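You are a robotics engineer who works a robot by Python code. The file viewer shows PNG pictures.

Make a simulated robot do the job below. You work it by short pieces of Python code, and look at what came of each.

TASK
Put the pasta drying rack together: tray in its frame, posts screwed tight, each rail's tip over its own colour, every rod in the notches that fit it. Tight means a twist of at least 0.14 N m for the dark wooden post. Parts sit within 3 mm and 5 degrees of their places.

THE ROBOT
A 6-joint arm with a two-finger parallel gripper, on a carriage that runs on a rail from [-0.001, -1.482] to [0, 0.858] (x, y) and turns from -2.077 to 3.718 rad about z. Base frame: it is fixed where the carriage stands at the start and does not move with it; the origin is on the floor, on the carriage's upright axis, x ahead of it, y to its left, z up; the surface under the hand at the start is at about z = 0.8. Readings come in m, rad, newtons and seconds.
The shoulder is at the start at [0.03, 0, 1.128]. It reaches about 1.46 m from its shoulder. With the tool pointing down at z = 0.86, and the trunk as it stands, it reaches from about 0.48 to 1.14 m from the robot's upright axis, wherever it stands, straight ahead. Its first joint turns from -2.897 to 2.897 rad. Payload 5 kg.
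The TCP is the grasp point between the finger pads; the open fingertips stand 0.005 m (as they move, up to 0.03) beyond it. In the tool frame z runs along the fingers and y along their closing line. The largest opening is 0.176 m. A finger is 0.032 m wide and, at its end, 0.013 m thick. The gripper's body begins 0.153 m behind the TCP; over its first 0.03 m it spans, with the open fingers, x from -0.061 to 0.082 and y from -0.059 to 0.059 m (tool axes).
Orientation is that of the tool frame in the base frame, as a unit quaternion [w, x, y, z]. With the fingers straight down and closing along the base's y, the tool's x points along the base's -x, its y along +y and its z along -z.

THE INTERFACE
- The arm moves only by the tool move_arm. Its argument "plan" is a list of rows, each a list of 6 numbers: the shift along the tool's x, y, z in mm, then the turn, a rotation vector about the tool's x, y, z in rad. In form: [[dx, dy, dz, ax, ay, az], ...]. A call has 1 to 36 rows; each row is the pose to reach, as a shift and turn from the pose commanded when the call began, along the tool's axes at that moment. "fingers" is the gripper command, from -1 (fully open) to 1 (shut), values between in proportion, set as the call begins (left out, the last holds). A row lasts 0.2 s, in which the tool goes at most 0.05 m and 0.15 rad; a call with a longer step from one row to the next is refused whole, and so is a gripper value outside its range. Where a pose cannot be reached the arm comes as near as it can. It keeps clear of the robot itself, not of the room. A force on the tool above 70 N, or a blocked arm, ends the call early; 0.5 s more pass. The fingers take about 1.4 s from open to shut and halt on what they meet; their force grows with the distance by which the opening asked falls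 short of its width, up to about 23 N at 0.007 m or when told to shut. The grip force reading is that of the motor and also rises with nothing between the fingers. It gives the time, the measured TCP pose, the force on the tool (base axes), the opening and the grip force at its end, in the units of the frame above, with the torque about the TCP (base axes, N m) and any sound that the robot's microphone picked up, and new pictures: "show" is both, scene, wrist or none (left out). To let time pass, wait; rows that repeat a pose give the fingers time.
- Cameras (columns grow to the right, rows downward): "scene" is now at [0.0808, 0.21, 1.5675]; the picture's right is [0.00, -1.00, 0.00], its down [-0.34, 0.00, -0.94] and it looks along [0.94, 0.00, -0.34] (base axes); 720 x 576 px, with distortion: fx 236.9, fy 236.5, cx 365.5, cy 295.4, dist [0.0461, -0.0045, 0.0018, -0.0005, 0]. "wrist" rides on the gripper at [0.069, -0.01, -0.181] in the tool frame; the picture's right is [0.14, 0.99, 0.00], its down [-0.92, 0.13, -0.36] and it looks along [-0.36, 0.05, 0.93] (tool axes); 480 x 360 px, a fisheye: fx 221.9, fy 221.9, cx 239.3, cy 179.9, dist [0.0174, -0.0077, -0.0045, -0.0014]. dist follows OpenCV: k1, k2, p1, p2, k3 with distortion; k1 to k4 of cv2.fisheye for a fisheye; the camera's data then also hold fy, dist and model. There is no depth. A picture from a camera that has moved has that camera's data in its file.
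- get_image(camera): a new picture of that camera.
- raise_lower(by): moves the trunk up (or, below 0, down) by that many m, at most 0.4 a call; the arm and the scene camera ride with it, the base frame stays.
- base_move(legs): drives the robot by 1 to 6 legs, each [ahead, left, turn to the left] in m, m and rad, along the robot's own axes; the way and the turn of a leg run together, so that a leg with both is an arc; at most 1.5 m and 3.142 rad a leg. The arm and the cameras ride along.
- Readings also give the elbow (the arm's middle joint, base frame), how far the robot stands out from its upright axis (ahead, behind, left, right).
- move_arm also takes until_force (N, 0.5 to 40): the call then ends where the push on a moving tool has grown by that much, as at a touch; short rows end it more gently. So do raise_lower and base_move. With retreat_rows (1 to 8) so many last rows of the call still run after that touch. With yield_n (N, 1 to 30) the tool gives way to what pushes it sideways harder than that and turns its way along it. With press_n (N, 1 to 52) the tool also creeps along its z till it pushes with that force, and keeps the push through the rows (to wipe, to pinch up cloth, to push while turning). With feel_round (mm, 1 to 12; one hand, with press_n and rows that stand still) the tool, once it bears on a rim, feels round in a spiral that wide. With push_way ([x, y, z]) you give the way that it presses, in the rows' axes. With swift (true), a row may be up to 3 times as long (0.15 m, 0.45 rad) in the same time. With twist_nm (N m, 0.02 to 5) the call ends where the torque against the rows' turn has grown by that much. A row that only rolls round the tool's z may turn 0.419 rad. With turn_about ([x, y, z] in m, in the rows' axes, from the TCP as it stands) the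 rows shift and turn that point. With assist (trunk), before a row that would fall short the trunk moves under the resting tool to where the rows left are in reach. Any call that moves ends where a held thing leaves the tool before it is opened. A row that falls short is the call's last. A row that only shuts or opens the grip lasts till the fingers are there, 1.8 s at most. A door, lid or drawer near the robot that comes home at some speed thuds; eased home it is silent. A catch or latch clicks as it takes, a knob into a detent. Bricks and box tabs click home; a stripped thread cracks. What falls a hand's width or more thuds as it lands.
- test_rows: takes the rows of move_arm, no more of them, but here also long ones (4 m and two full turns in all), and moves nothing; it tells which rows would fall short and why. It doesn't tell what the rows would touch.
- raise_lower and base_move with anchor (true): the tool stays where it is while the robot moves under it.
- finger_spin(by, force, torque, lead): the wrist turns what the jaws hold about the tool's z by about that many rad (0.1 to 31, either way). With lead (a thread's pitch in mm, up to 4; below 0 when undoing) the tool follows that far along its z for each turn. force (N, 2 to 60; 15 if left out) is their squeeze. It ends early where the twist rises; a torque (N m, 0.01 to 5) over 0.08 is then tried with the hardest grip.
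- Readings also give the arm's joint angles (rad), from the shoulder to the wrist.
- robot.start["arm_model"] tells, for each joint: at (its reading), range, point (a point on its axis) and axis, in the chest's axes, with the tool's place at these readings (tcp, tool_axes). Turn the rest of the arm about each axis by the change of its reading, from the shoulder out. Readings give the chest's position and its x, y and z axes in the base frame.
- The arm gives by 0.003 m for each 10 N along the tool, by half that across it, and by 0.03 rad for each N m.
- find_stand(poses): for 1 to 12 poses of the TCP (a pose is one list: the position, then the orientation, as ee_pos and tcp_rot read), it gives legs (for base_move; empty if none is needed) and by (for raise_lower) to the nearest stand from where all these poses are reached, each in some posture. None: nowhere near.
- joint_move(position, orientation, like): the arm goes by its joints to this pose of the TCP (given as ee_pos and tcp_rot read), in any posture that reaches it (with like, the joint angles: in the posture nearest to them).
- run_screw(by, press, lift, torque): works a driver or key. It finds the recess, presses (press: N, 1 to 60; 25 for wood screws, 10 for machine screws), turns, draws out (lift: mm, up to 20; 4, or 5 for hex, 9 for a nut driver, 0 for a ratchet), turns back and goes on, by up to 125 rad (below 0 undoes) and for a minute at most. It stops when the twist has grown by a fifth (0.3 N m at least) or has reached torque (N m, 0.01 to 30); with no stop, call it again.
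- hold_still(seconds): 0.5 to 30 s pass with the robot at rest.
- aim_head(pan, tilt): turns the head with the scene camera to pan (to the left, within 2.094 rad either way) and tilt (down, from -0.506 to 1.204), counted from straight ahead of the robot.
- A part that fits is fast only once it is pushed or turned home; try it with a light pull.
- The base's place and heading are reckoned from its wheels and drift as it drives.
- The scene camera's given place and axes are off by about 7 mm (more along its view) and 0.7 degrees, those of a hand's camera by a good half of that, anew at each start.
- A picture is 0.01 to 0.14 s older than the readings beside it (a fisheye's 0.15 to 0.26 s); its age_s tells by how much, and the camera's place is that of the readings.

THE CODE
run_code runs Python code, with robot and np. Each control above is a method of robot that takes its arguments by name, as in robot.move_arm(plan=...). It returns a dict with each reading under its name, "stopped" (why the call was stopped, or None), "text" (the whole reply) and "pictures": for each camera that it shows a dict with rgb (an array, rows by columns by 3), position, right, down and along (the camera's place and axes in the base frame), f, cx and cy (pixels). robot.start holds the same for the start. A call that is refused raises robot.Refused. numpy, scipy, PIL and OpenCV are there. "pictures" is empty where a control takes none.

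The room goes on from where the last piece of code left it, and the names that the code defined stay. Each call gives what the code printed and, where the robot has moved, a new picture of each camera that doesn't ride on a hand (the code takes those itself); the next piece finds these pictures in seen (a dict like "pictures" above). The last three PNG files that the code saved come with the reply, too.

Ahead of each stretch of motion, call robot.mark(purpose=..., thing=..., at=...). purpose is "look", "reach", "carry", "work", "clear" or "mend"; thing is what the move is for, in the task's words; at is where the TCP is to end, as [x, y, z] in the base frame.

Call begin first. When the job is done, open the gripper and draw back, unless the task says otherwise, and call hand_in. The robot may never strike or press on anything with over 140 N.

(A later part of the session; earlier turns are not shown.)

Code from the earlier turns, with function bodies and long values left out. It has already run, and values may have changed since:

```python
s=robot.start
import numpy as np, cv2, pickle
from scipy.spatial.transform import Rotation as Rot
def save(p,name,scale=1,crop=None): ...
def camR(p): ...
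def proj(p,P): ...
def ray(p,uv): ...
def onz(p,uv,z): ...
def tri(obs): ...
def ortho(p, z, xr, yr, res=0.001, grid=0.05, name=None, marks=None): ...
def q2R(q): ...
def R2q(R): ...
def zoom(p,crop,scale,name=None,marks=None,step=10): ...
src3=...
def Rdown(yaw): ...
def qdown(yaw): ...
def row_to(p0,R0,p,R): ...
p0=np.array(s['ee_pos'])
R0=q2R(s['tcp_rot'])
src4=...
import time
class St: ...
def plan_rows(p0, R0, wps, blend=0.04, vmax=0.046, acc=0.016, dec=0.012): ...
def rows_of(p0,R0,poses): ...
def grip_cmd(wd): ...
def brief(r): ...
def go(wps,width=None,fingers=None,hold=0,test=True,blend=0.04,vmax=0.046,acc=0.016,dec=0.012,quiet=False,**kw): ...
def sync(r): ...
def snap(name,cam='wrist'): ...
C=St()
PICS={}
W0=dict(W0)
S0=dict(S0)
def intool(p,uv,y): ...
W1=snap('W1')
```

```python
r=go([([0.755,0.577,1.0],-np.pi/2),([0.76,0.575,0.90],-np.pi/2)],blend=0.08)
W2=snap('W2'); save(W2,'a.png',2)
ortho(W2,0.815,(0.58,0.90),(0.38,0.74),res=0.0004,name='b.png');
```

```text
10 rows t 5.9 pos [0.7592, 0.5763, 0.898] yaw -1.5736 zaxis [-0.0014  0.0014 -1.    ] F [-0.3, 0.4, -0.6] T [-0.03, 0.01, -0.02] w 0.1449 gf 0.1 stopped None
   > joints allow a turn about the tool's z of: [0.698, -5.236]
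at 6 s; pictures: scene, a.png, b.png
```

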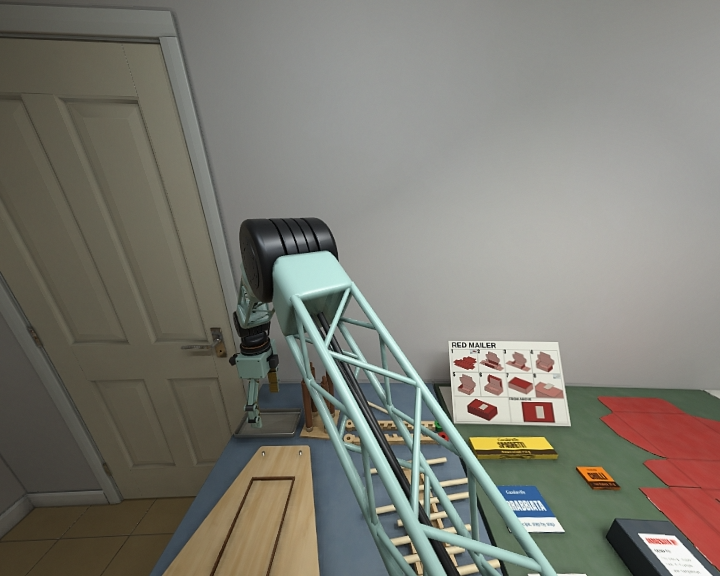

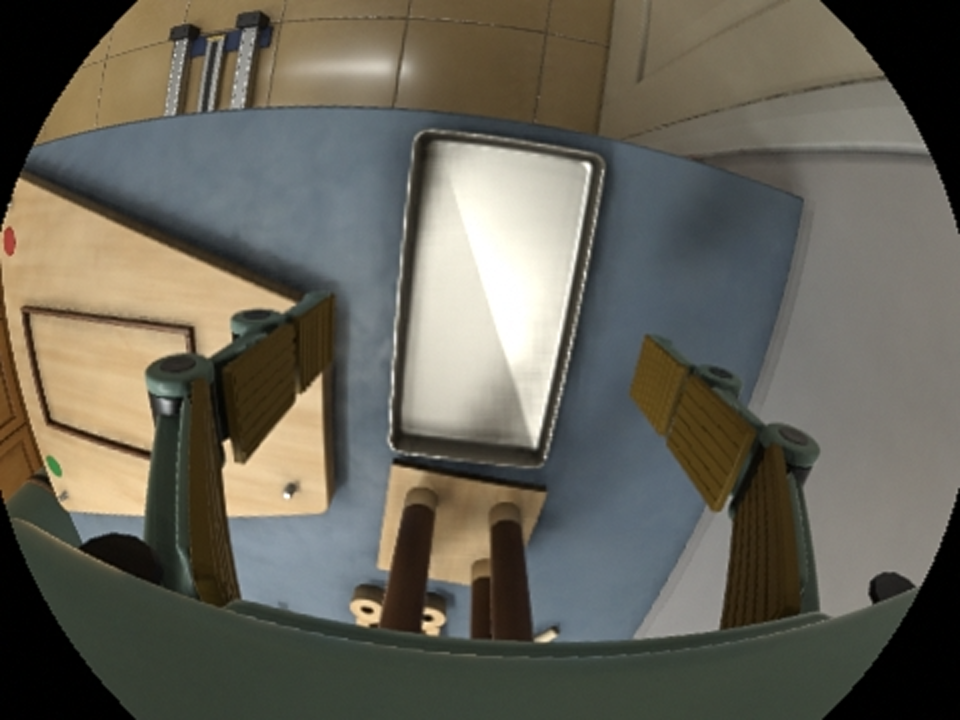

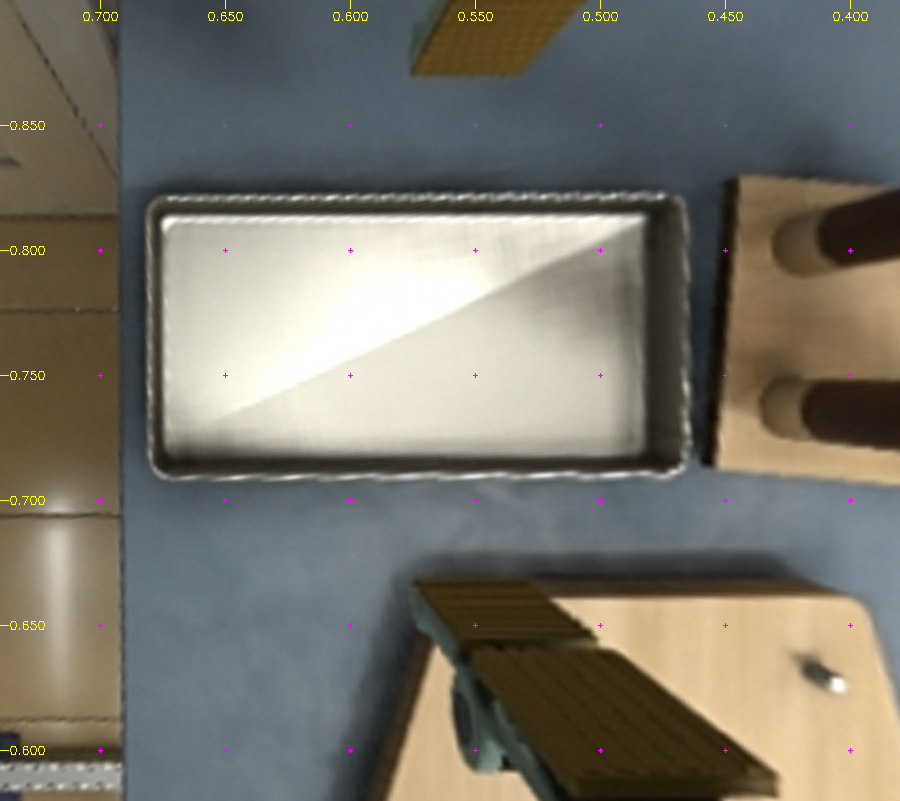

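```python
for k in ['W0','W1','W2']:
    p=PICS[k]; print(k,p['tR'].T@(p['position']-p['tcp']), (camR(p)@p['tR']).ravel())
zoom(W1,(65,0,275,200),5,'a.png'); zoom(W1,(110,115,345,320),5,'b.png'); zoom(W2,(0,50,320,330),4,'c.png',step=20)
```

```text
W0 [ 0.0692 -0.0109 -0.1804] [ 0.1387  0.9904 -0.0006 -0.9242  0.1292 -0.3593 -0.3557  0.0503  0.9333]
W1 [ 0.0678 -0.0099 -0.1803] [ 0.1392  0.9902 -0.0016 -0.9231  0.1292 -0.3621 -0.3584  0.052   0.9321]
W2 [ 0.0689 -0.0084 -0.1817] [ 0.1393  0.9902  0.0003 -0.9222  0.1298 -0.3641 -0.3606  0.0504  0.9313]
at 6 s; pictures: a.png, b.png, c.png
```

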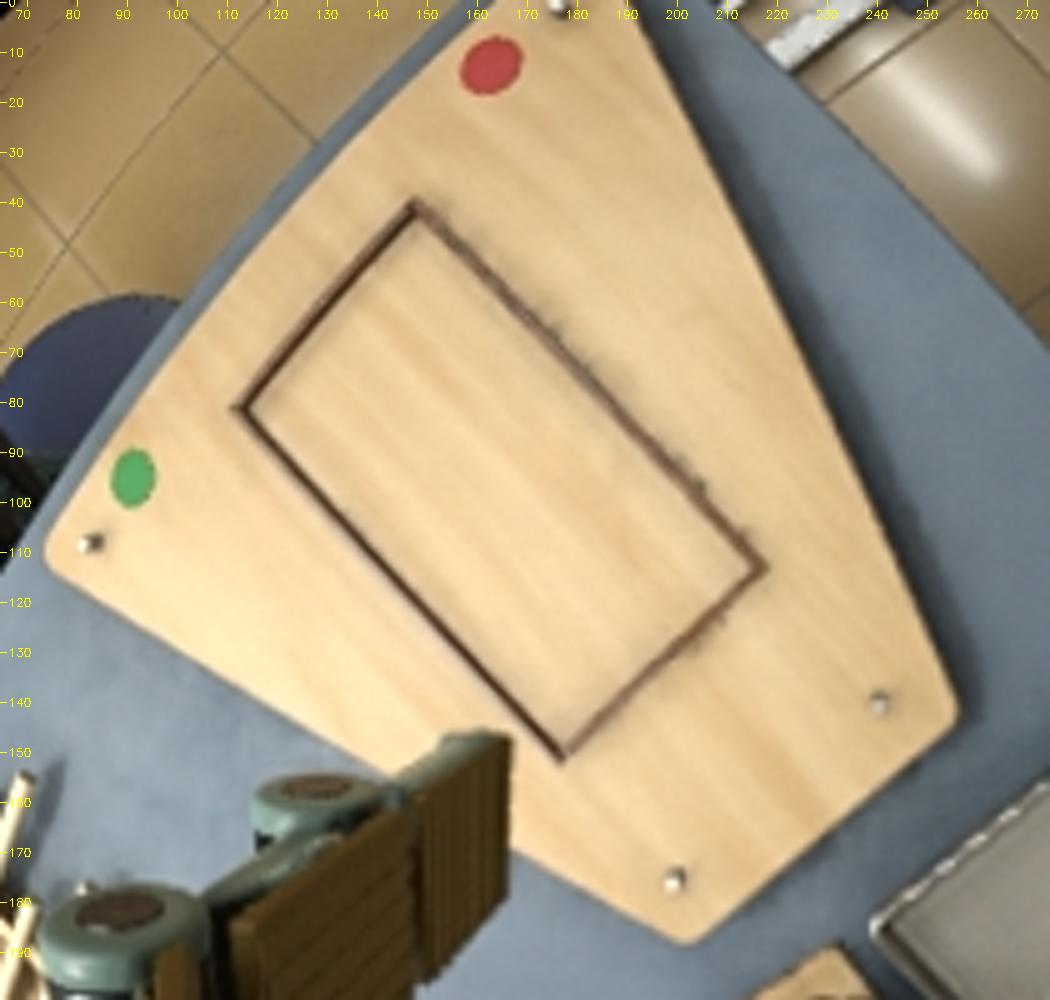

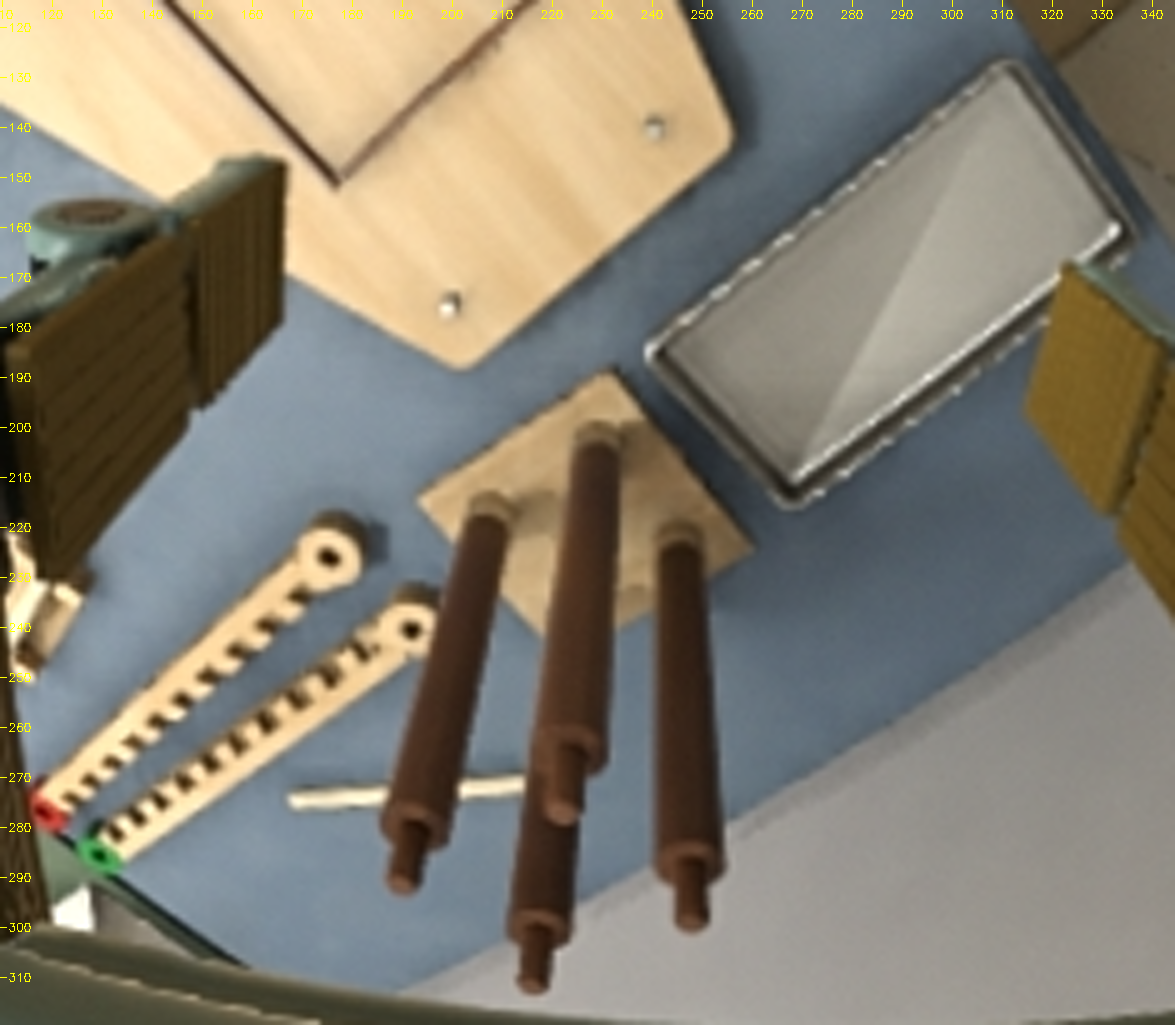

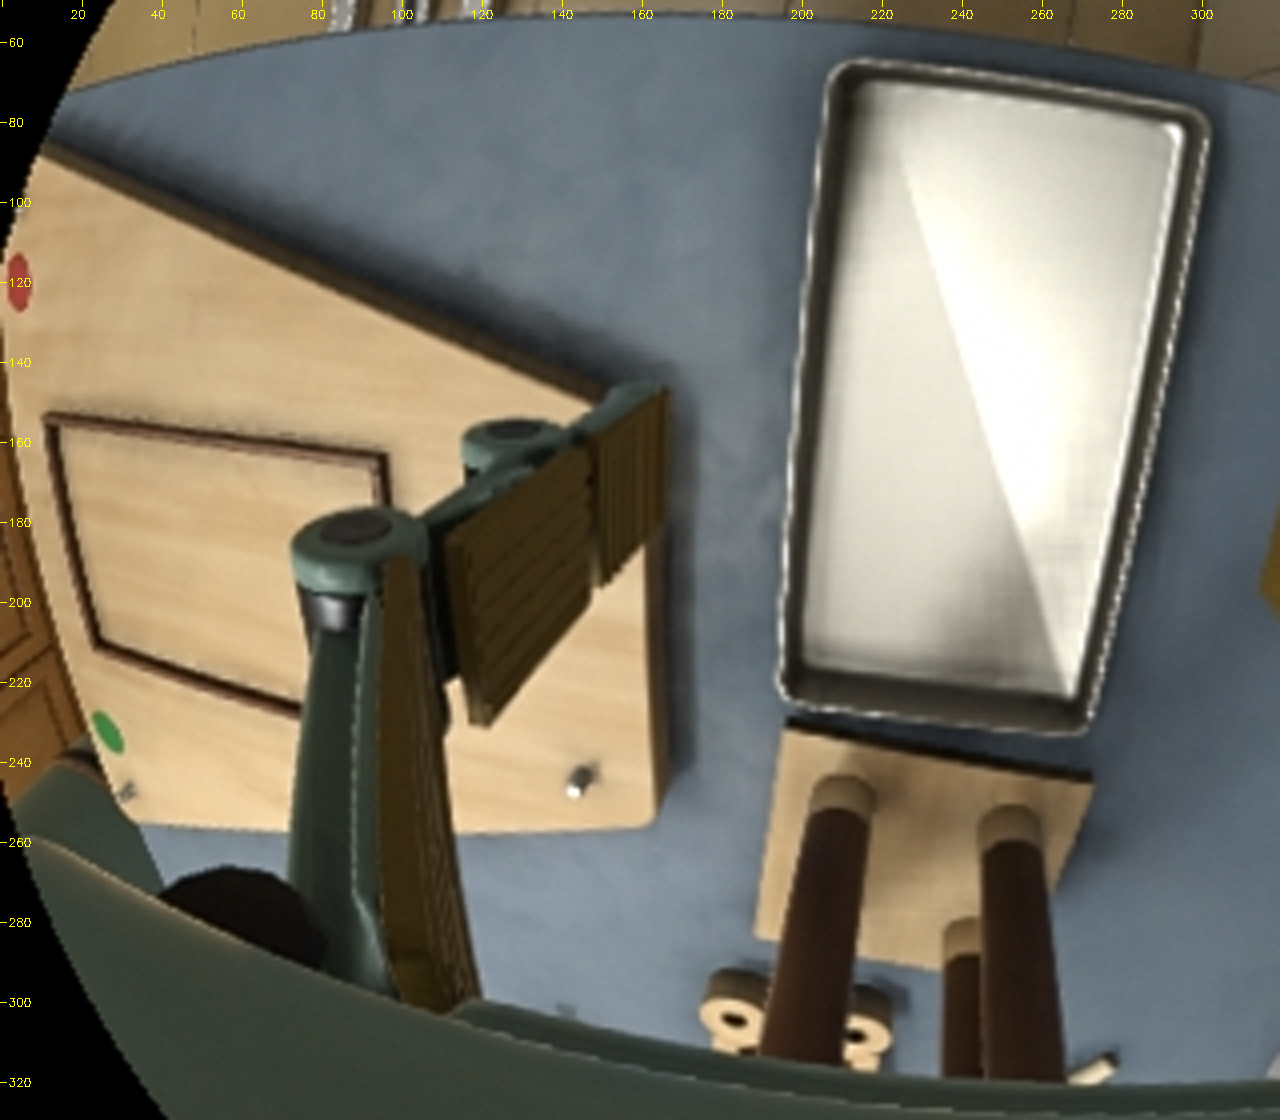

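```python
for i in range(3):
    g=robot.get_image(camera='wrist'); p=g['pictures']['wrist']; print(p['position'],p['along'],p['right'],p['age_s'])
print(C.r['text'])
am=s['arm_model']
def fk(q):
    T=np.eye(4)
    for a,pt,ax,qq in zip(am['at'],am['point'],am['axis'],q):
        ax=np.array(ax,float)
        if np.linalg.norm(ax)<0.5: continue
        R=Rot.from_rotvec(ax/np.linalg.norm(ax)*(qq-a)).as_matrix(); M=np.eye(4); M[:3,:3]=R; M[:3,3]=np.array(pt)-R@np.array(pt); T=T@M
    E=np.eye(4); E[:3,:3]=np.array(am['tool_axes']).T; E[:3,3]=am['tcp']
    return T@E
T=fk(C.r['joint angles']); print(T[:3,3]+np.array(C.r['chest position']),T[:3,2])
zoom(W0,(160,40,330,210),6,'a.png')
zoom(W2,(130,230,280,325),8,'b.png')
```

```text
[0.7513 0.645  1.0798] [ 0.0481 -0.3594 -0.9319] [ 0.9906  0.1365 -0.0015] 0.216
[0.7513 0.645  1.0798] [ 0.0481 -0.3594 -0.9319] [ 0.9906  0.1365 -0.0015] 0.216
[0.7513 0.645  1.0798] [ 0.0481 -0.3594 -0.9319] [ 0.9906  0.1365 -0.0015] 0.216
time: 5.9
ee_pos: [0.7592, 0.5763, 0.898]
tcp_rot: [-0.001, 0.708, 0.706, 0.0]
force: [-0.3, 0.4, -0.6]
ft_torque: [-0.03, 0.01, -0.02]
gripper_width: 0.1449
gripper_force: 0.1
joint angles: [-0.667, 0.902, 0.0, 1.354, 0.003, 0.885, 2.238]
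elbow: [0.4547, 0.3351, 1.4949]
joints allow a turn about the tool's z of: [0.698, -5.236]
trunk travel left (down, up): [-0.095, 0.255]
robot x, y, heading: [-0.0016, 0.0017, 0.004]
stands out: [0.864, 0.247, 1.088, 1.712]
chest position: [-0.0002, 0.0005, 1.1284]
chest axes: [[1.0, 0.0, -0.0001], [0.0, 1.0, 0.0], [0.0001, 0.0, 1.0]]
head pan, tilt: [0.0, 0.351]
[0.7603 0.5766 0.9001] [-0.001   0.0022 -1.    ]
at 6 s; pictures: a.png, b.png
```

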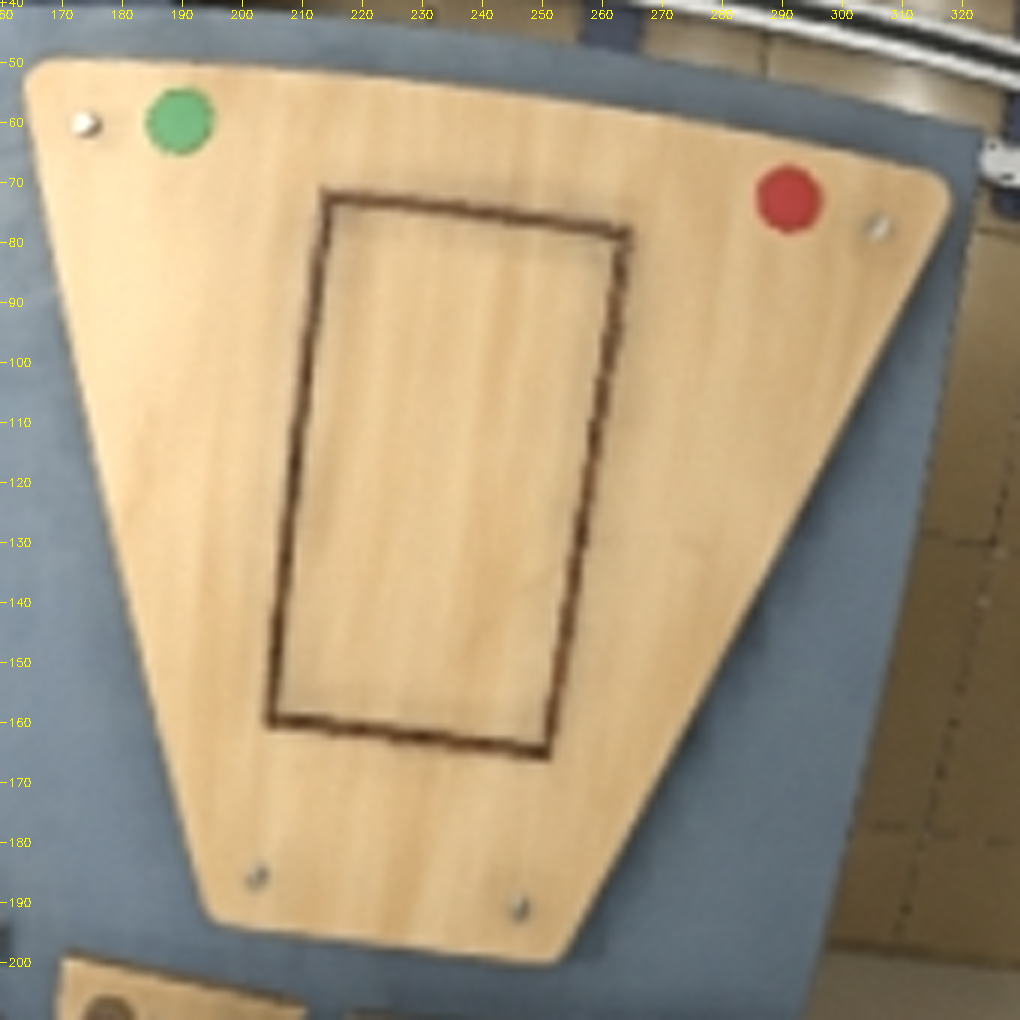

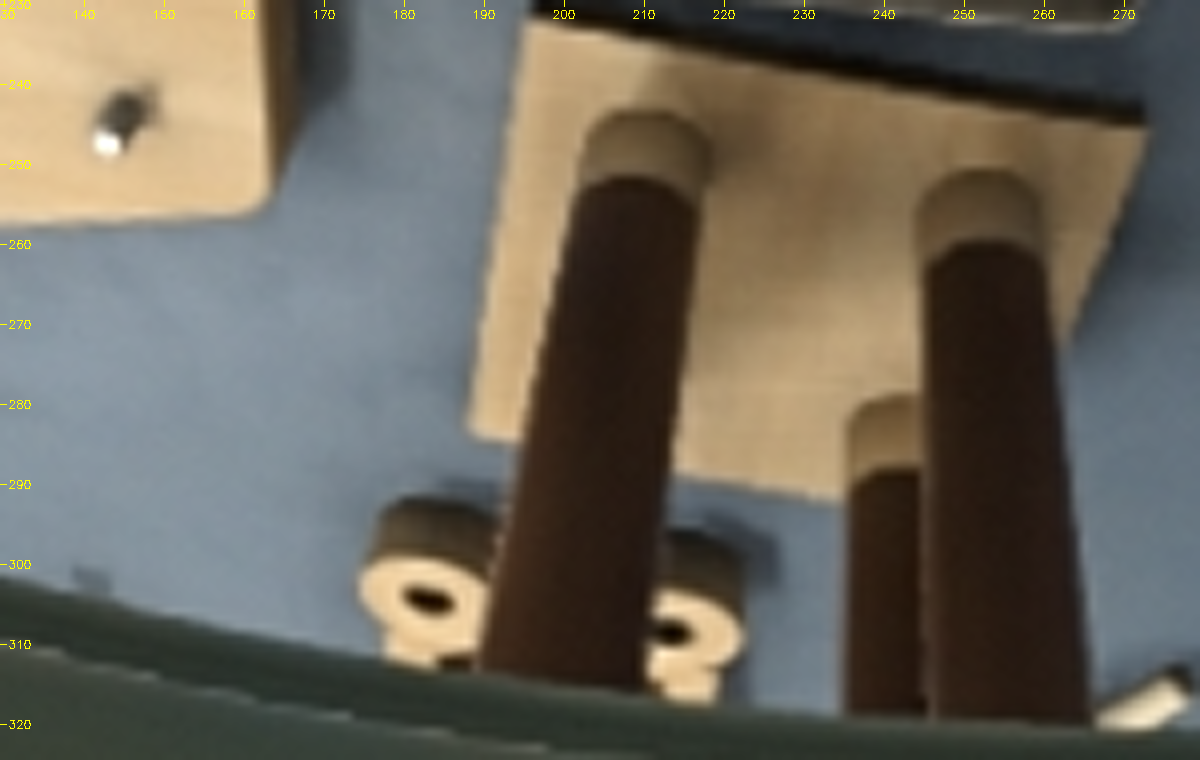

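```python
from scipy.optimize import least_squares
from scipy import ndimage as ndi
def blob(p,uv,rad,kind):
    im=p['rgb'].astype(float); u0,v0=int(round(uv[0])),int(round(uv[1]))
    a=max(u0-rad,0); b=max(v0-rad,0); sub=im[b:v0+rad+1,a:u0+rad+1]
    if kind=='red': f=(sub[...,0]-sub[...,1])/(sub.sum(-1)+30)
    elif kind=='green': f=(sub[...,1]-sub[...,0])/(sub.sum(-1)+30)
    elif kind=='dark': f=-sub.mean(-1)
    elif kind=='bright': f=sub[...,2]
    up=6; F=cv2.resize(f,None,fx=up,fy=up,interpolation=cv2.INTER_CUBIC)
    cu,cv_=int((uv[0]-a+0.5)*up),int((uv[1]-b+0.5)*up)
    hi=F[max(cv_-up,0):cv_+up,max(cu-up,0):cu+up].max(); lo=np.percentile(F,25)
    lab,n=ndi.label(F>(hi+lo)/2); l=lab[cv_,cu]
    yy,xx=np.nonzero(lab==l)
    return np.array([(xx.mean()+0.5)/up-0.5+a,(yy.mean()+0.5)/up-0.5+b])
OBS={}
def ob(pt,pic,uv,kind=None,rad=9,sig=None):
    if kind: 
        uv2=blob(PICS[pic],uv,rad,kind); print(pt,pic,uv,uv2); uv=uv2
    OBS[(pt,pic)]=(np.array(uv,float),sig or (0.2 if kind else 0.45))
ob('red','W0',(291,73),'red');ob('red','W1',(163,12.5),'red');ob('red','W2',(4,120),'red',10)
ob('green','W0',(189.6,60),'green');ob('green','W1',(91.3,95),'green');ob('green','W2',(26.5,232.5),'green',7)
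ob('rh','W0',(151.3,195.3),'dark',3);ob('rh','W1',(175.3,225.8),'dark',4);ob('rh','W2',(183,304.4),'dark',4)
ob('gh','W0',(152.3,212.5),'dark',3);ob('gh','W1',(191.8,240.3),'dark',3);ob('gh','W2',(213.3,308.5),sig=0.6)
ob('rh','S0',(348,437.8),'dark',3);ob('gh','S0',(349,423),'dark',3)
ob('rt','S0',(443,436),sig=0.4);ob('gt','S0',(438.6,423.6),sig=0.4);ob('rt','W1',(118.5,276.7),sig=0.6);ob('gt','W1',(129.3,285.5),sig=0.5)
ob('hNL','W0',(210.7,207.5));ob('hNL','W1',(231.5,188.7));ob('hNL','W2',(195.3,231.5));ob('hNL','S0',(299.5,435))
ob('hNR','W0',(170,199));ob('hNR','W1',(192.7,214.5));ob('hNR','W2',(188,283.7));ob('hNR','S0',(333,437.5))
ob('hFL','W0',(204.8,240));ob('hFL','W1',(260.5,224.3));ob('hFL','W2',(273.2,245.5))
ob('A','W0',(183.5,270.3));ob('A','W1',(222.3,276.2));ob('A','S0',(304,375))
ob('B','W0',(152.3,263.0));ob('B','W1',(190.3,290.7));ob('B','S0',(323.5,376.3))
ob('C','W0',(181.3,289.8));ob('C','W1',(248,298.3));ob('C','S0',(310,362.3))
ob('D','W0',(153,282.8));ob('D','W1',(216.3,311.3));ob('D','S0',(328.3,363.5))
ob('sFR','W0',(202.2,186.3));ob('sFR','W1',(199.3,176.2));ob('sFR','W2',(143,247.2));ob('sFR','S0',(300,450.8),sig=0.8)
ob('sFL','W0',(246.3,191.7));ob('sFL','W1',(240.6,140.3));ob('sFL','S0',(263,451.5),sig=0.8)
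ob('sNR','W0',(173.7,60.3));ob('sNR','W1',(82,108.3));ob('sNR','W2',(29.8,248),sig=0.7)
ob('fNL','W0',(264,78.5),sig=0.6);ob('fNL','W1',(147.3,40.3),sig=0.6);ob('fNL','W2',(11,153.3),sig=0.6)
ob('fNR','W0',(214,72),sig=0.6);ob('fNR','W1',(112,81),sig=0.6);ob('fNR','W2',(23.3,211.3),sig=0.6)
ob('fFL','W0',(250.7,165.2),sig=0.6);ob('fFL','W1',(217.3,113),sig=0.6);ob('fFL','W2',(95.5,163.8),sig=0.6)
ob('fFR','W0',(204.7,159.8),sig=0.6);ob('fFR','W1',(177,151),sig=0.6)
ob('tFL','W0',(273,277.5));ob('tFL','W2',(401.7,99.7),sig=0.7);ob('tFL','S0',(256.5,383))
MP=np.array([0.069,-0.010,-0.181]); MR=np.mean([camR(PICS[k])@PICS[k]['tR'] for k in ['W0','W1','W2']],0); u_,_,vt=np.linalg.svd(MR); MR=u_@vt
def corr(p,x,d=None,mode='cam'):
    q=dict(p)
    if mode=='tcp' and p['cam']=='wrist': R=MR@p['tR'].T; o=p['tcp']+p['tR']@MP
    else: R=camR(p); o=np.array(p['position'])
    u_,_,vt=np.linalg.svd(R); R=u_@vt
    o=o+R.T@x[:3]; R=Rot.from_rotvec(x[3:6]).as_matrix()@R
    if d is not None: o=o+d[:3]; R=R@Rot.from_rotvec(d[3:6]).as_matrix().T
    q['position']=o; q['right'],q['down'],q['along']=R; return q
def BA(mode,sp=0.0002,sr=0.0005):
    names=sorted({k[0] for k in OBS}); pics=sorted({k[1] for k in OBS})
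    X0=np.array([tri([(PICS[pc],OBS[(n,pc)][0]) for pc in pics if (n,pc) in OBS])[0] for n in names])
    def cams(x): return {pc:corr(PICS[pc],x[:6] if PICS[pc]['cam']=='wrist' else x[6:12],x[12+6*i:18+6*i],mode) for i,pc in enumerate(pics)}
    n0=12+6*len(pics)
    def f(x):
        cs=cams(x); X=x[n0:].reshape(-1,3); res=[]
        for pc in pics:
            ks=[n for n in names if (n,pc) in OBS]
            uv=proj(cs[pc],X[[names.index(n) for n in ks]])
            res.append(((uv-np.array([OBS[(n,pc)][0] for n in ks]))/np.array([OBS[(n,pc)][1] for n in ks])[:,None]).ravel())
        res+= [x[:3]/0.003,x[3:6]/0.005,x[6:9]/0.006,x[9:12]/0.009,(x[12:n0].reshape(-1,6)/np.r_[[sp]*3,[sr]*3]).ravel()]
        return np.concatenate(res)
    o=least_squares(f,np.r_[np.zeros(n0),X0.ravel()],x_scale=0.001,loss='soft_l1')
    cov=np.linalg.inv(o.jac.T@o.jac); sd=np.sqrt(np.diag(cov))
    print(mode,'cost',o.cost,'n',len(o.fun)-len(o.x)); print('wrist',o.x[:6],sd[:6]); print('scene',o.x[6:12])
    return o.x,dict(zip(names,o.x[n0:].reshape(-1,3))),cams(o.x),dict(zip(names,sd[n0:].reshape(-1,3)))
for mode in ['tcp','cam']:
    x,PT,CAM,SD=BA(mode)
for n in PT: print(n,PT[n],SD[n])
```

```text
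red W0 (291, 73) [291.0676  72.7918]
red W1 (163, 12.5) [162.7974  12.6773]
red W2 (4, 120) [  4.201  120.1987]
green W0 (189.6, 60) [189.5925  59.6719]
green W1 (91.3, 95) [91.1068 95.2112]
green W2 (26.5, 232.5) [ 26.6151 232.6989]
rh W0 (151.3, 195.3) [151.2891 195.4542]
rh W1 (175.3, 225.8) [175.3432 226.0767]
rh W2 (183, 304.4) [183.1621 304.6208]
gh W0 (152.3, 212.5) [152.3798 212.7696]
gh W1 (191.8, 240.3) [191.8276 240.5739]
rh S0 (348, 437.8) [348.0473 437.8702]
gh S0 (349, 423) [349.0201 422.9933]
tcp cost 21.25387122945091 n 67
wrist [-0.0003 -0.0051 -0.0005  0.0127  0.0005 -0.0017] [0.0015 0.0021 0.0028 0.0029 0.0028 0.0041]
scene [-0.0045 -0.0003 -0.0059  0.0008  0.0031  0.004 ]
cam cost 20.194803024751533 n 67
wrist [-0.0031 -0.0006  0.0004  0.0093  0.0022  0.0029] [0.0017 0.0018 0.0027 0.0029 0.0031 0.0047]
scene [-0.0047 -0.0016 -0.0023  0.0013  0.0021  0.0075]
A [0.7333 0.4192 1.0465] [0.0016 0.0013 0.0033]
B [0.728  0.3527 1.0464] [0.0015 0.0013 0.0033]
C [0.7995 0.4139 1.0469] [0.002  0.0013 0.0034]
D [0.7937 0.3475 1.0475] [0.0018 0.0015 0.0034]
fFL [0.5603 0.5404 0.8261] [0.0014 0.0012 0.0035]
fFR [0.5613 0.422  0.8303] [0.0014 0.0019 0.006 ]
fNL [0.3406 0.5386 0.8305] [0.002  0.0019 0.0037]
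fNR [0.342  0.4199 0.8319] [0.0018 0.002  0.0038]
gh [0.7489 0.2736 0.8227] [0.0011 0.0011 0.0035]
green [0.3163 0.356  0.827 ] [0.0013 0.0019 0.0034]
gt [ 0.7495 -0.0553  0.8251] [0.0031 0.0031 0.0048]
hFL [0.8284 0.4384 0.8113] [0.0013 0.0016 0.0038]
hNL [0.7086 0.4474 0.8109] [0.0009 0.0011 0.0035]
hNR [0.6986 0.327  0.8117] [0.001  0.0012 0.0035]
red [0.3142 0.6011 0.8251] [0.0017 0.0019 0.0032]
rh [0.6904 0.2727 0.8224] [0.0009 0.0009 0.0033]
rt [ 0.702  -0.0568  0.8228] [0.0031 0.003  0.0049]
sFL [0.6328 0.5397 0.835 ] [0.0016 0.001  0.0048]
sFR [0.6332 0.422  0.8375] [0.0009 0.001  0.0033]
sNR [0.321  0.3201 0.8371] [0.0017 0.0023 0.0041]
tFL [0.962  0.6893 0.8211] [0.0105 0.0033 0.0121]
at 6 s; pictures: none, as the robot has not moved
```

```python
def sample(p,uv,ch=None):
    im=p['rgb'].astype(np.float32); uv=np.asarray(uv,np.float32); sh=uv.shape[:-1]
    o=cv2.remap(im,uv.reshape(-1,1,2)[...,0],uv.reshape(-1,1,2)[...,1],cv2.INTER_CUBIC).reshape(sh+(3,))
    return o
def edges2d(p,uv,nrm,rng=2.5,wch=None,pol=0):
    # strongest colour step along the normals
    t=np.arange(-rng,rng+1e-6,0.125); tan=np.stack([-nrm[:,1],nrm[:,0]],-1)
    P=uv[:,None,:]+t[None,:,None]*nrm[:,None,:]
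    def S(Q): return sum(sample(p,Q+k*tan[:,None,:]) for k in (-1,0,1))/3
    g=S(P+0.6*nrm[:,None,:])-S(P-0.6*nrm[:,None,:])
    g=np.linalg.norm(g,axis=-1) if wch is None else (g@np.array(wch,float))*pol
    i=g.argmax(1); mx=g.max(1); ok=(i>0)&(i<len(t)-1)
    wgt=np.clip(g-0.7*mx[:,None],0,None)*(np.abs(t[None,:]-t[i][:,None])<1.3)
    tt=(wgt*t).sum(1)/np.maximum(wgt.sum(1),1e-9)
    return uv+tt[:,None]*nrm,mx*ok
def line2d(p,a,b,n=12,rng=2.5,**k):
    a=np.array(a,float);b=np.array(b,float); uv=a+(b-a)*np.linspace(0,1,n)[:,None]; d=(b-a)/np.linalg.norm(b-a)
    e,m=edges2d(p,uv,np.tile([-d[1],d[0]],(n,1)),rng,**k); return e[m>4]
FL={}
# (picture, side, kind): edge points of the pads
FL[('W0',-1,'tip')]=line2d(W0,(146.5,152),(146.8,179)); FL[('W0',-1,'far')]=np.r_[line2d(W0,(144,184),(139,188.5),5),line2d(W0,(108,220),(96,233),8)]
FL[('W0',1,'tip')]=line2d(W0,(340,177),(333,200)); FL[('W0',1,'far')]=np.r_[line2d(W0,(335,207),(348,223)),line2d(W0,(357,233),(379,263))]
FL[('W1',-1,'tip')]=line2d(W1,(166.5,149),(166.3,176)); FL[('W1',-1,'far')]=np.r_[line2d(W1,(164,182),(153,194)),line2d(W1,(145,203),(128,222))]
FL[('W1',1,'tip')]=line2d(W1,(321,171),(315.5,193)); FL[('W1',1,'far')]=np.r_[line2d(W1,(317,200),(329,215)),line2d(W1,(335,224),(353,250))]
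zoom(W1,(300,155,400,270),8,'a.png',marks=np.r_[FL[('W1',1,'tip')],FL[('W1',1,'far')]])
zoom(W1,(90,135,180,240),8,'b.png',marks=np.r_[FL[('W1',-1,'tip')],FL[('W1',-1,'far')]])
ims=[ortho(CAM[k],0.823,(0.69,0.84),(0.44,0.70),res=0.0004,grid=0.02) for k in ['W0','W1','W2']]
save(np.vstack(ims),'c.png')
```

```text
at 6 s; pictures: a.png, b.png, c.png
```

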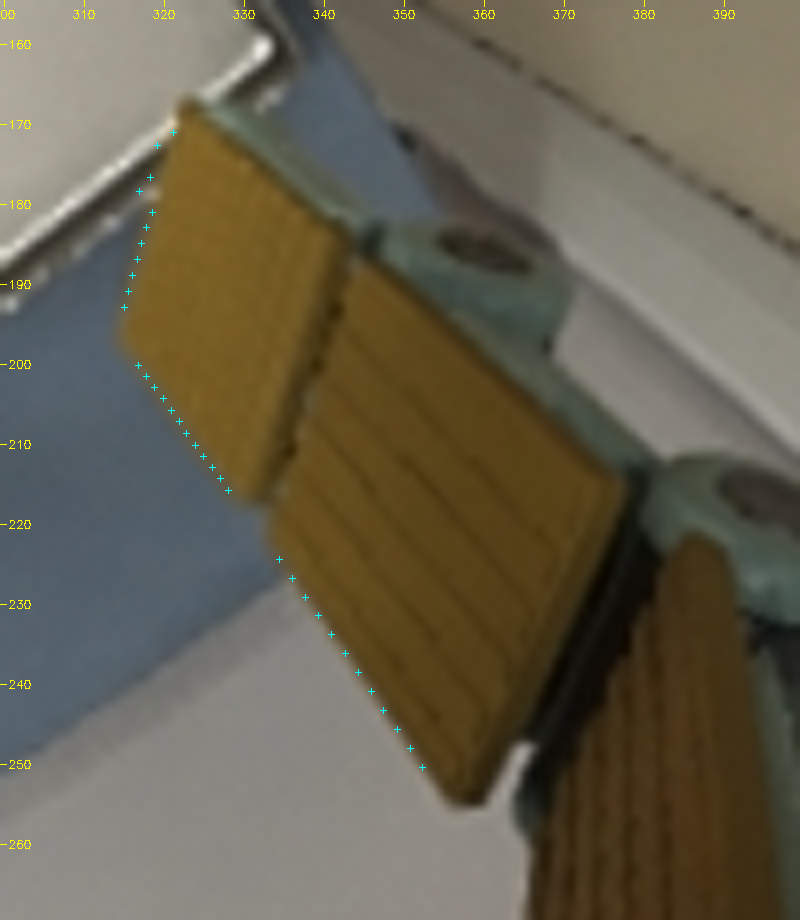

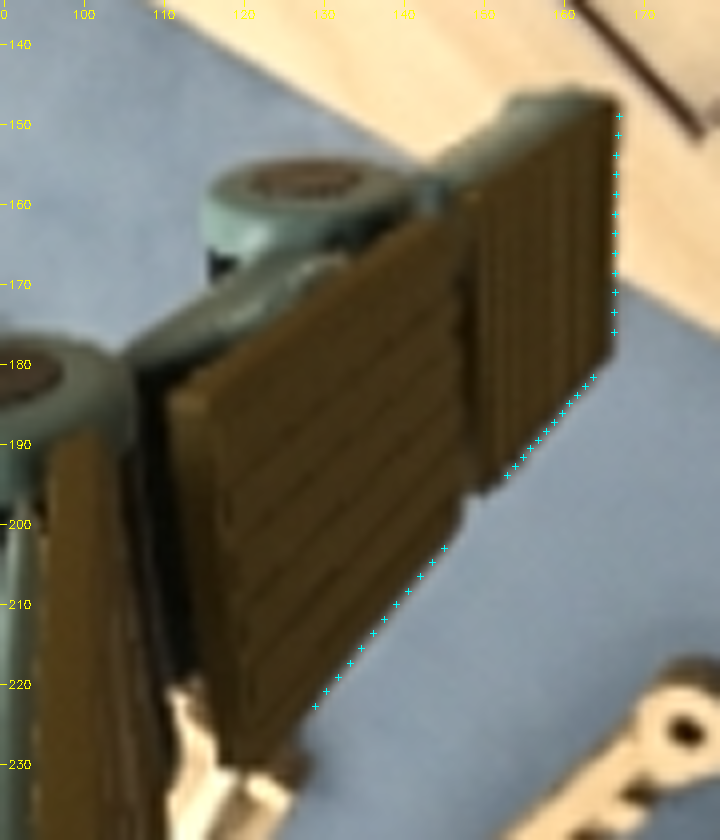

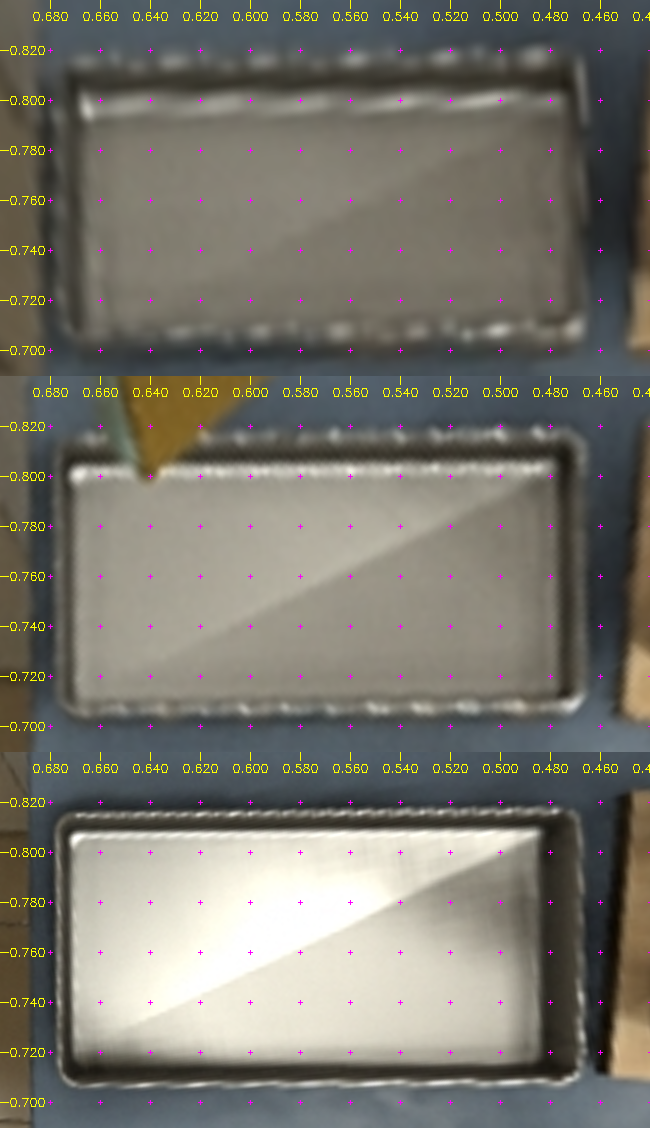

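```python
FL[('W1',1,'tip')]=FL[('W1',1,'tip')][5:]
def BA(mode='cam',sp=0.0003,sr=0.0007,verbose=True):
    names=sorted({k[0] for k in OBS}); pics=sorted({k[1] for k in OBS}); fp=sorted({k[0] for k in FL})
    X0=np.array([tri([(PICS[pc],OBS[(n,pc)][0]) for pc in pics if (n,pc) in OBS])[0] for n in names])
    def cams(x): return {pc:corr(PICS[pc],x[:6] if PICS[pc]['cam']=='wrist' else x[6:12],x[12+6*i:18+6*i],mode) for i,pc in enumerate(pics)}
    n1=12+6*len(pics); n0=n1+1+len(fp)
    def f(x):
        cs=cams(x); X=x[n0:].reshape(-1,3); res=[]
        for pc in pics:
            ks=[n for n in names if (n,pc) in OBS]
            uv=proj(cs[pc],X[[names.index(n) for n in ks]])
            res.append(((uv-np.array([OBS[(n,pc)][0] for n in ks]))/np.array([OBS[(n,pc)][1] for n in ks])[:,None]).ravel())
        for (pc,side,kind),e in FL.items():
            t=toolcam(PICS[pc],x[:6]); d=ray(t,e); P=t['position']+d*((side*PICS[pc]['w']/2-t['position'][1])/d[:,1])[:,None]
            if kind=='tip': res.append((P[:,2]-x[n1+1+fp.index(pc)])/0.0006/np.sqrt(len(e)))
            else: res.append((P[:,0]+x[n1])/0.0004/np.sqrt(len(e)))
        res+= [x[:3]/0.003,x[3:6]/0.005,x[6:9]/0.006,x[9:12]/0.009,(x[12:n1].reshape(-1,6)/np.r_[[sp]*3,[sr]*3]).ravel(),[(x[n1]-0.0153)/0.0007,(x[n1+1+fp.index('W0')]-0.004)/0.003]]
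        return np.concatenate(res)
    o=least_squares(f,np.r_[np.zeros(n1),0.015,[0.01]*len(fp),X0.ravel()],x_scale=0.001,loss='soft_l1')
    cov=np.linalg.inv(o.jac.T@o.jac); sd=np.sqrt(np.diag(cov))
    print(mode,'cost',o.cost,'n',len(o.fun)-len(o.x)); print('wrist',o.x[:6],sd[:6]); print('scene',o.x[6:12]); print('pad',fp,o.x[n1:n0],sd[n1:n0])
    return o.x,dict(zip(names,o.x[n0:].reshape(-1,3))),cams(o.x),dict(zip(names,sd[n0:].reshape(-1,3)))
def toolcam(p,x):
    q=dict(p); q['position']=MP+MR.T@x[:3]; q['right'],q['down'],q['along']=Rot.from_rotvec(x[3:6]).as_matrix()@MR; return q
for mode in ['tcp','cam']:
    x,PT,CAM,SD=BA(mode)
for n in PT: print(n,PT[n],SD[n])
```

```text
tcp cost 40.19700430982933 n 193
wrist [-0.0044  0.      0.003   0.0019 -0.002  -0.0037] [0.0004 0.0018 0.0029 0.0026 0.0021 0.0021]
scene [-0.0061  0.0007 -0.0035  0.0049 -0.0016  0.0001]
pad ['W0', 'W1'] [0.0132 0.0015 0.0124] [0.0015 0.003  0.003 ]
cam cost 31.80502639530577 n 193
wrist [-0.0037  0.0012  0.0039  0.0042  0.0023 -0.0045] [0.0004 0.0013 0.0029 0.0023 0.0017 0.002 ]
scene [-0.0054  0.0005 -0.0016  0.0044 -0.0024  0.002 ]
pad ['W0', 'W1'] [0.015  0.0018 0.0128] [0.0007 0.003  0.0031]
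A [0.7325 0.4176 1.0435] [0.0014 0.0012 0.0035]
B [0.7269 0.3514 1.0429] [0.0013 0.0013 0.0035]
C [0.7983 0.4119 1.0437] [0.0018 0.0012 0.0036]
D [0.7923 0.3457 1.0439] [0.0017 0.0015 0.0036]
fFL [0.5606 0.5403 0.8235] [0.0011 0.0009 0.0036]
fFR [0.5608 0.422  0.8267] [0.0014 0.0019 0.0061]
fNL [0.3408 0.54   0.8271] [0.0018 0.0012 0.0038]
fNR [0.3413 0.4212 0.8278] [0.0017 0.0013 0.0039]
gh [0.7469 0.2727 0.8186] [0.0009 0.0011 0.0038]
green [0.3149 0.3572 0.8224] [0.0013 0.0009 0.0035]
gt [ 0.7457 -0.0562  0.8193] [0.0024 0.0032 0.0048]
hFL [0.8273 0.4366 0.8081] [0.0011 0.0015 0.004 ]
hNL [0.7078 0.4465 0.8078] [0.0007 0.0011 0.0037]
hNR [0.6971 0.3264 0.808 ] [0.0009 0.0013 0.0037]
red [0.3148 0.6027 0.822 ] [0.0012 0.0009 0.0033]
rh [0.6885 0.2722 0.8184] [0.0008 0.0011 0.0035]
rt [ 0.6983 -0.0574  0.8171] [0.0025 0.0031 0.0049]
sFL [0.6331 0.5391 0.8317] [0.0013 0.0009 0.0049]
sFR [0.6324 0.4216 0.8343] [0.0008 0.001  0.0035]
sNR [0.3195 0.3212 0.8326] [0.0017 0.0017 0.0042]
tFL [0.9659 0.6869 0.8151] [0.0111 0.003  0.0127]
at 6 s; pictures: none, as the robot has not moved
```

```python
XW=x[:6].copy(); XS=x[6:12].copy()
def cc(p): return corr(p,XW if p['cam']=='wrist' else XS)
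def truetcp(p):
    R=camR(p); u_,_,vt=np.linalg.svd(R); R=u_@vt; tR=R.T@MR
    return np.array(p['position'])-tR@MP,tR
for k in ['W0','W1','W2']:
    t,R=truetcp(PICS[k]); print(k,t,R[:,2],np.arctan2(-R[0,1],R[1,1]))
def edge3d(p,a,b,n=15,rng=2.5,z=None,**k):
    a=np.array(a,float);b=np.array(b,float); P=a+(b-a)*np.linspace(0,1,n)[:,None]
    uv=proj(p,P); d=proj(p,P+(b-a)*1e-3)-uv; d/=np.linalg.norm(d,axis=1)[:,None]
    e,m=edges2d(p,uv,np.stack([-d[:,1],d[:,0]],-1),rng,**k)
    return onz(p,e[m>4],a[2])
def prof(p,a,b,off,z,n=60):
    # mean colour across a line
    a=np.array(a,float);b=np.array(b,float); d=(b-a)/np.linalg.norm(b-a); nr=np.array([-d[1],d[0]])
    P=a+(b-a)*np.linspace(0,1,n)[:,None,None]+off[None,:,None]*nr
    P=np.concatenate([P,np.full(P.shape[:2]+(1,),z)],-1)
    return sample(p,proj(p,P)).mean(0)
ims=[ortho(CAM[k],0.819,(0.69,0.84),(0.44,0.70),res=0.00025,grid=0.01) for k in ['W1','W2']]
save(np.vstack(ims),'a.png')
ims=[ortho(CAM[k],0.827,(0.32,0.58),(0.40,0.56),res=0.0003,grid=0.02) for k in ['W0','W1','W2']]
save(np.hstack(ims),'b.png')
```

```text
W0 [0.4597 0.5011 1.1893] [-0.0007 -0.0005 -1.    ] -0.000398344889523419
W1 [0.6194 0.5558 1.0989] [-0.0034 -0.0041 -1.    ] -0.8510907452281207
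W2 [0.7608 0.5758 0.8989] [-0.002  -0.0011 -1.    ] -1.5734057406073714
at 6 s; pictures: a.png, b.png
```

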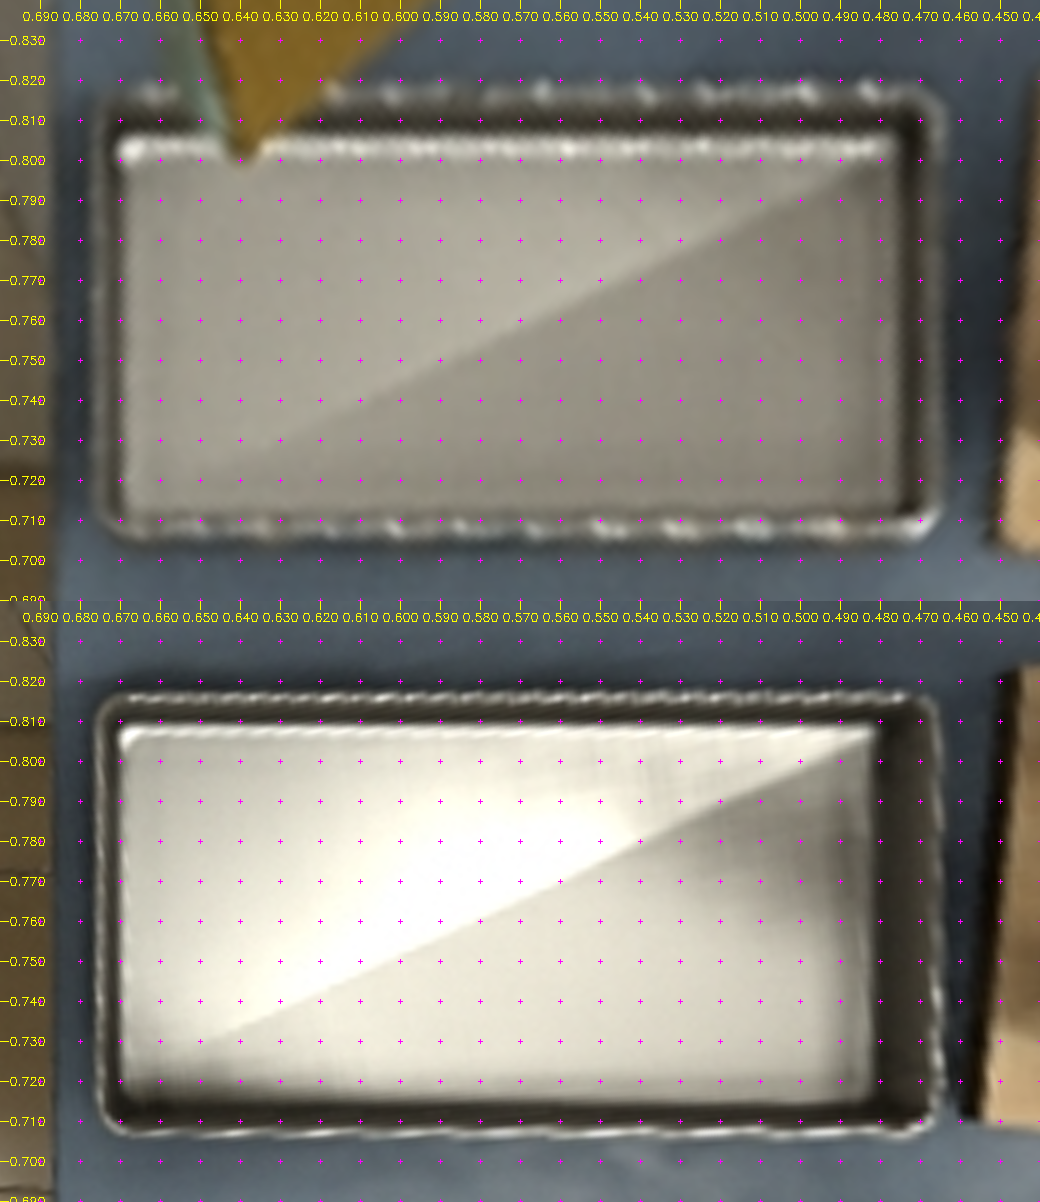

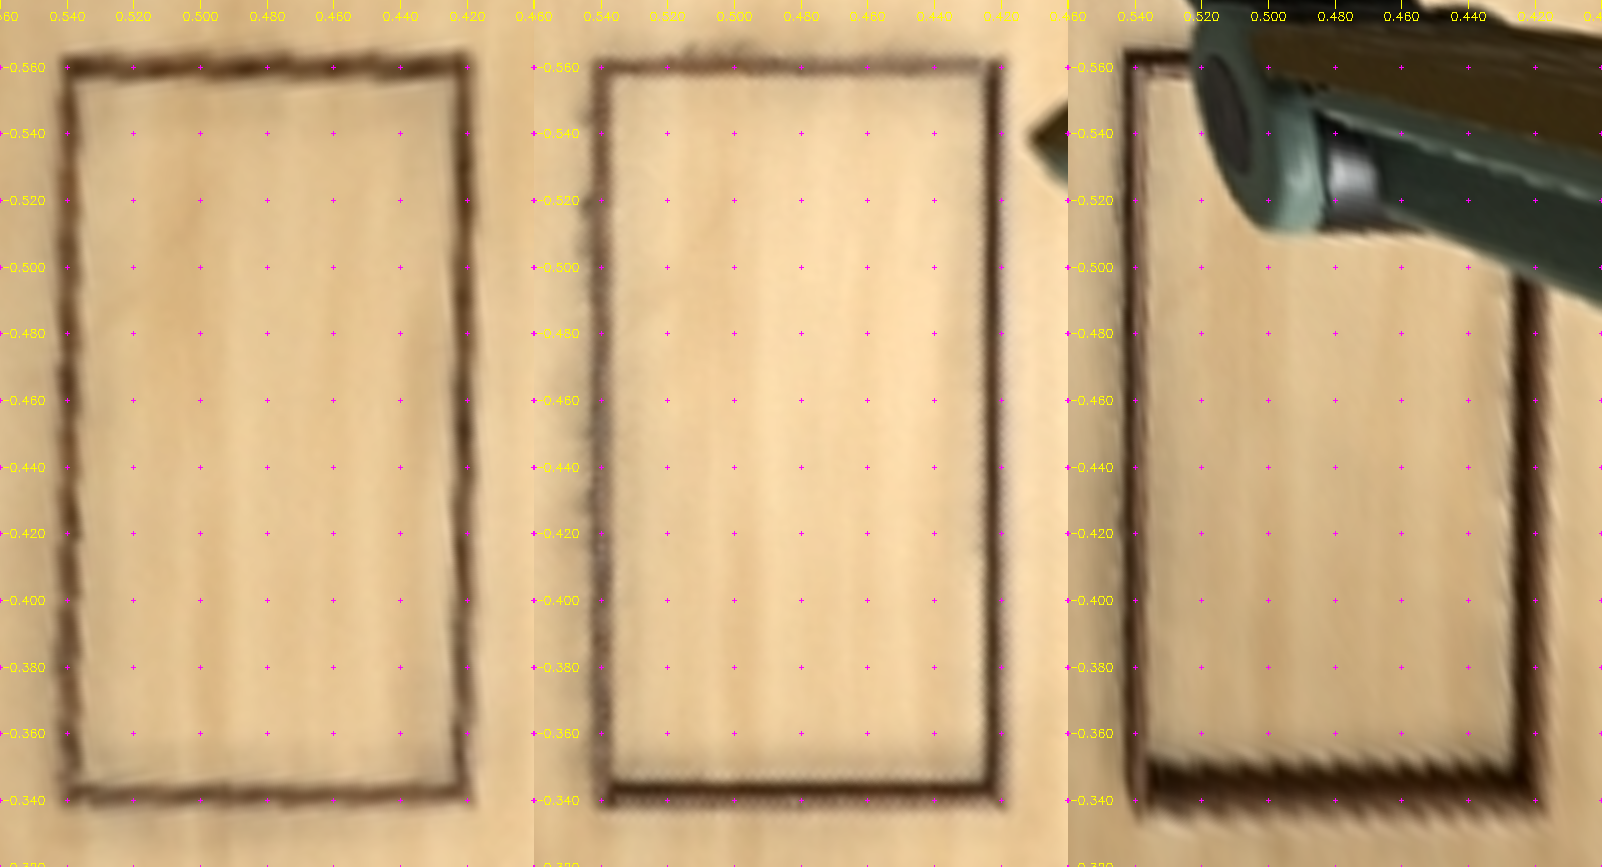

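```python
r=go([([0.7615,0.5705,0.832],-np.pi/2+0.003)],width=0.128)
r=robot.move_arm(plan=[[0]*6],fingers=1); C.r=r; brief(r)
W3=snap('W3'); save(W3,'a.png',2); print(truetcp(W3))
```

```text
5 rows t 7.3 pos [0.7613, 0.5709, 0.8307] yaw -1.5736 zaxis [-0.0042 -0.0014 -1.    ] F [-0.7, -0.7, 0.1] T [0.0, -0.02, 0.01] w 0.1272 gf 0.0 stopped None
   > joints allow a turn about the tool's z of: [0.698, -5.236]
t 8.8 pos [0.7607, 0.5718, 0.8306] yaw -1.5680 zaxis [ 0.0028  0.     -1.    ] F [0.0, 0.3, -1.1] T [-0.03, -0.05, -0.04] w 0.0028 gf 17.9 stopped None
   > mean force: [0.62, 0.0, 1.59]
   > joints allow a turn about the tool's z of: [0.698, -5.236]
(array([0.7601, 0.5693, 0.8315]), array([[-0.0019,  1.    , -0.0002],
       [ 1.    ,  0.0019, -0.0003],
       [-0.0003, -0.0002, -1.    ]]))
at 9 s; pictures: scene, a.png
```

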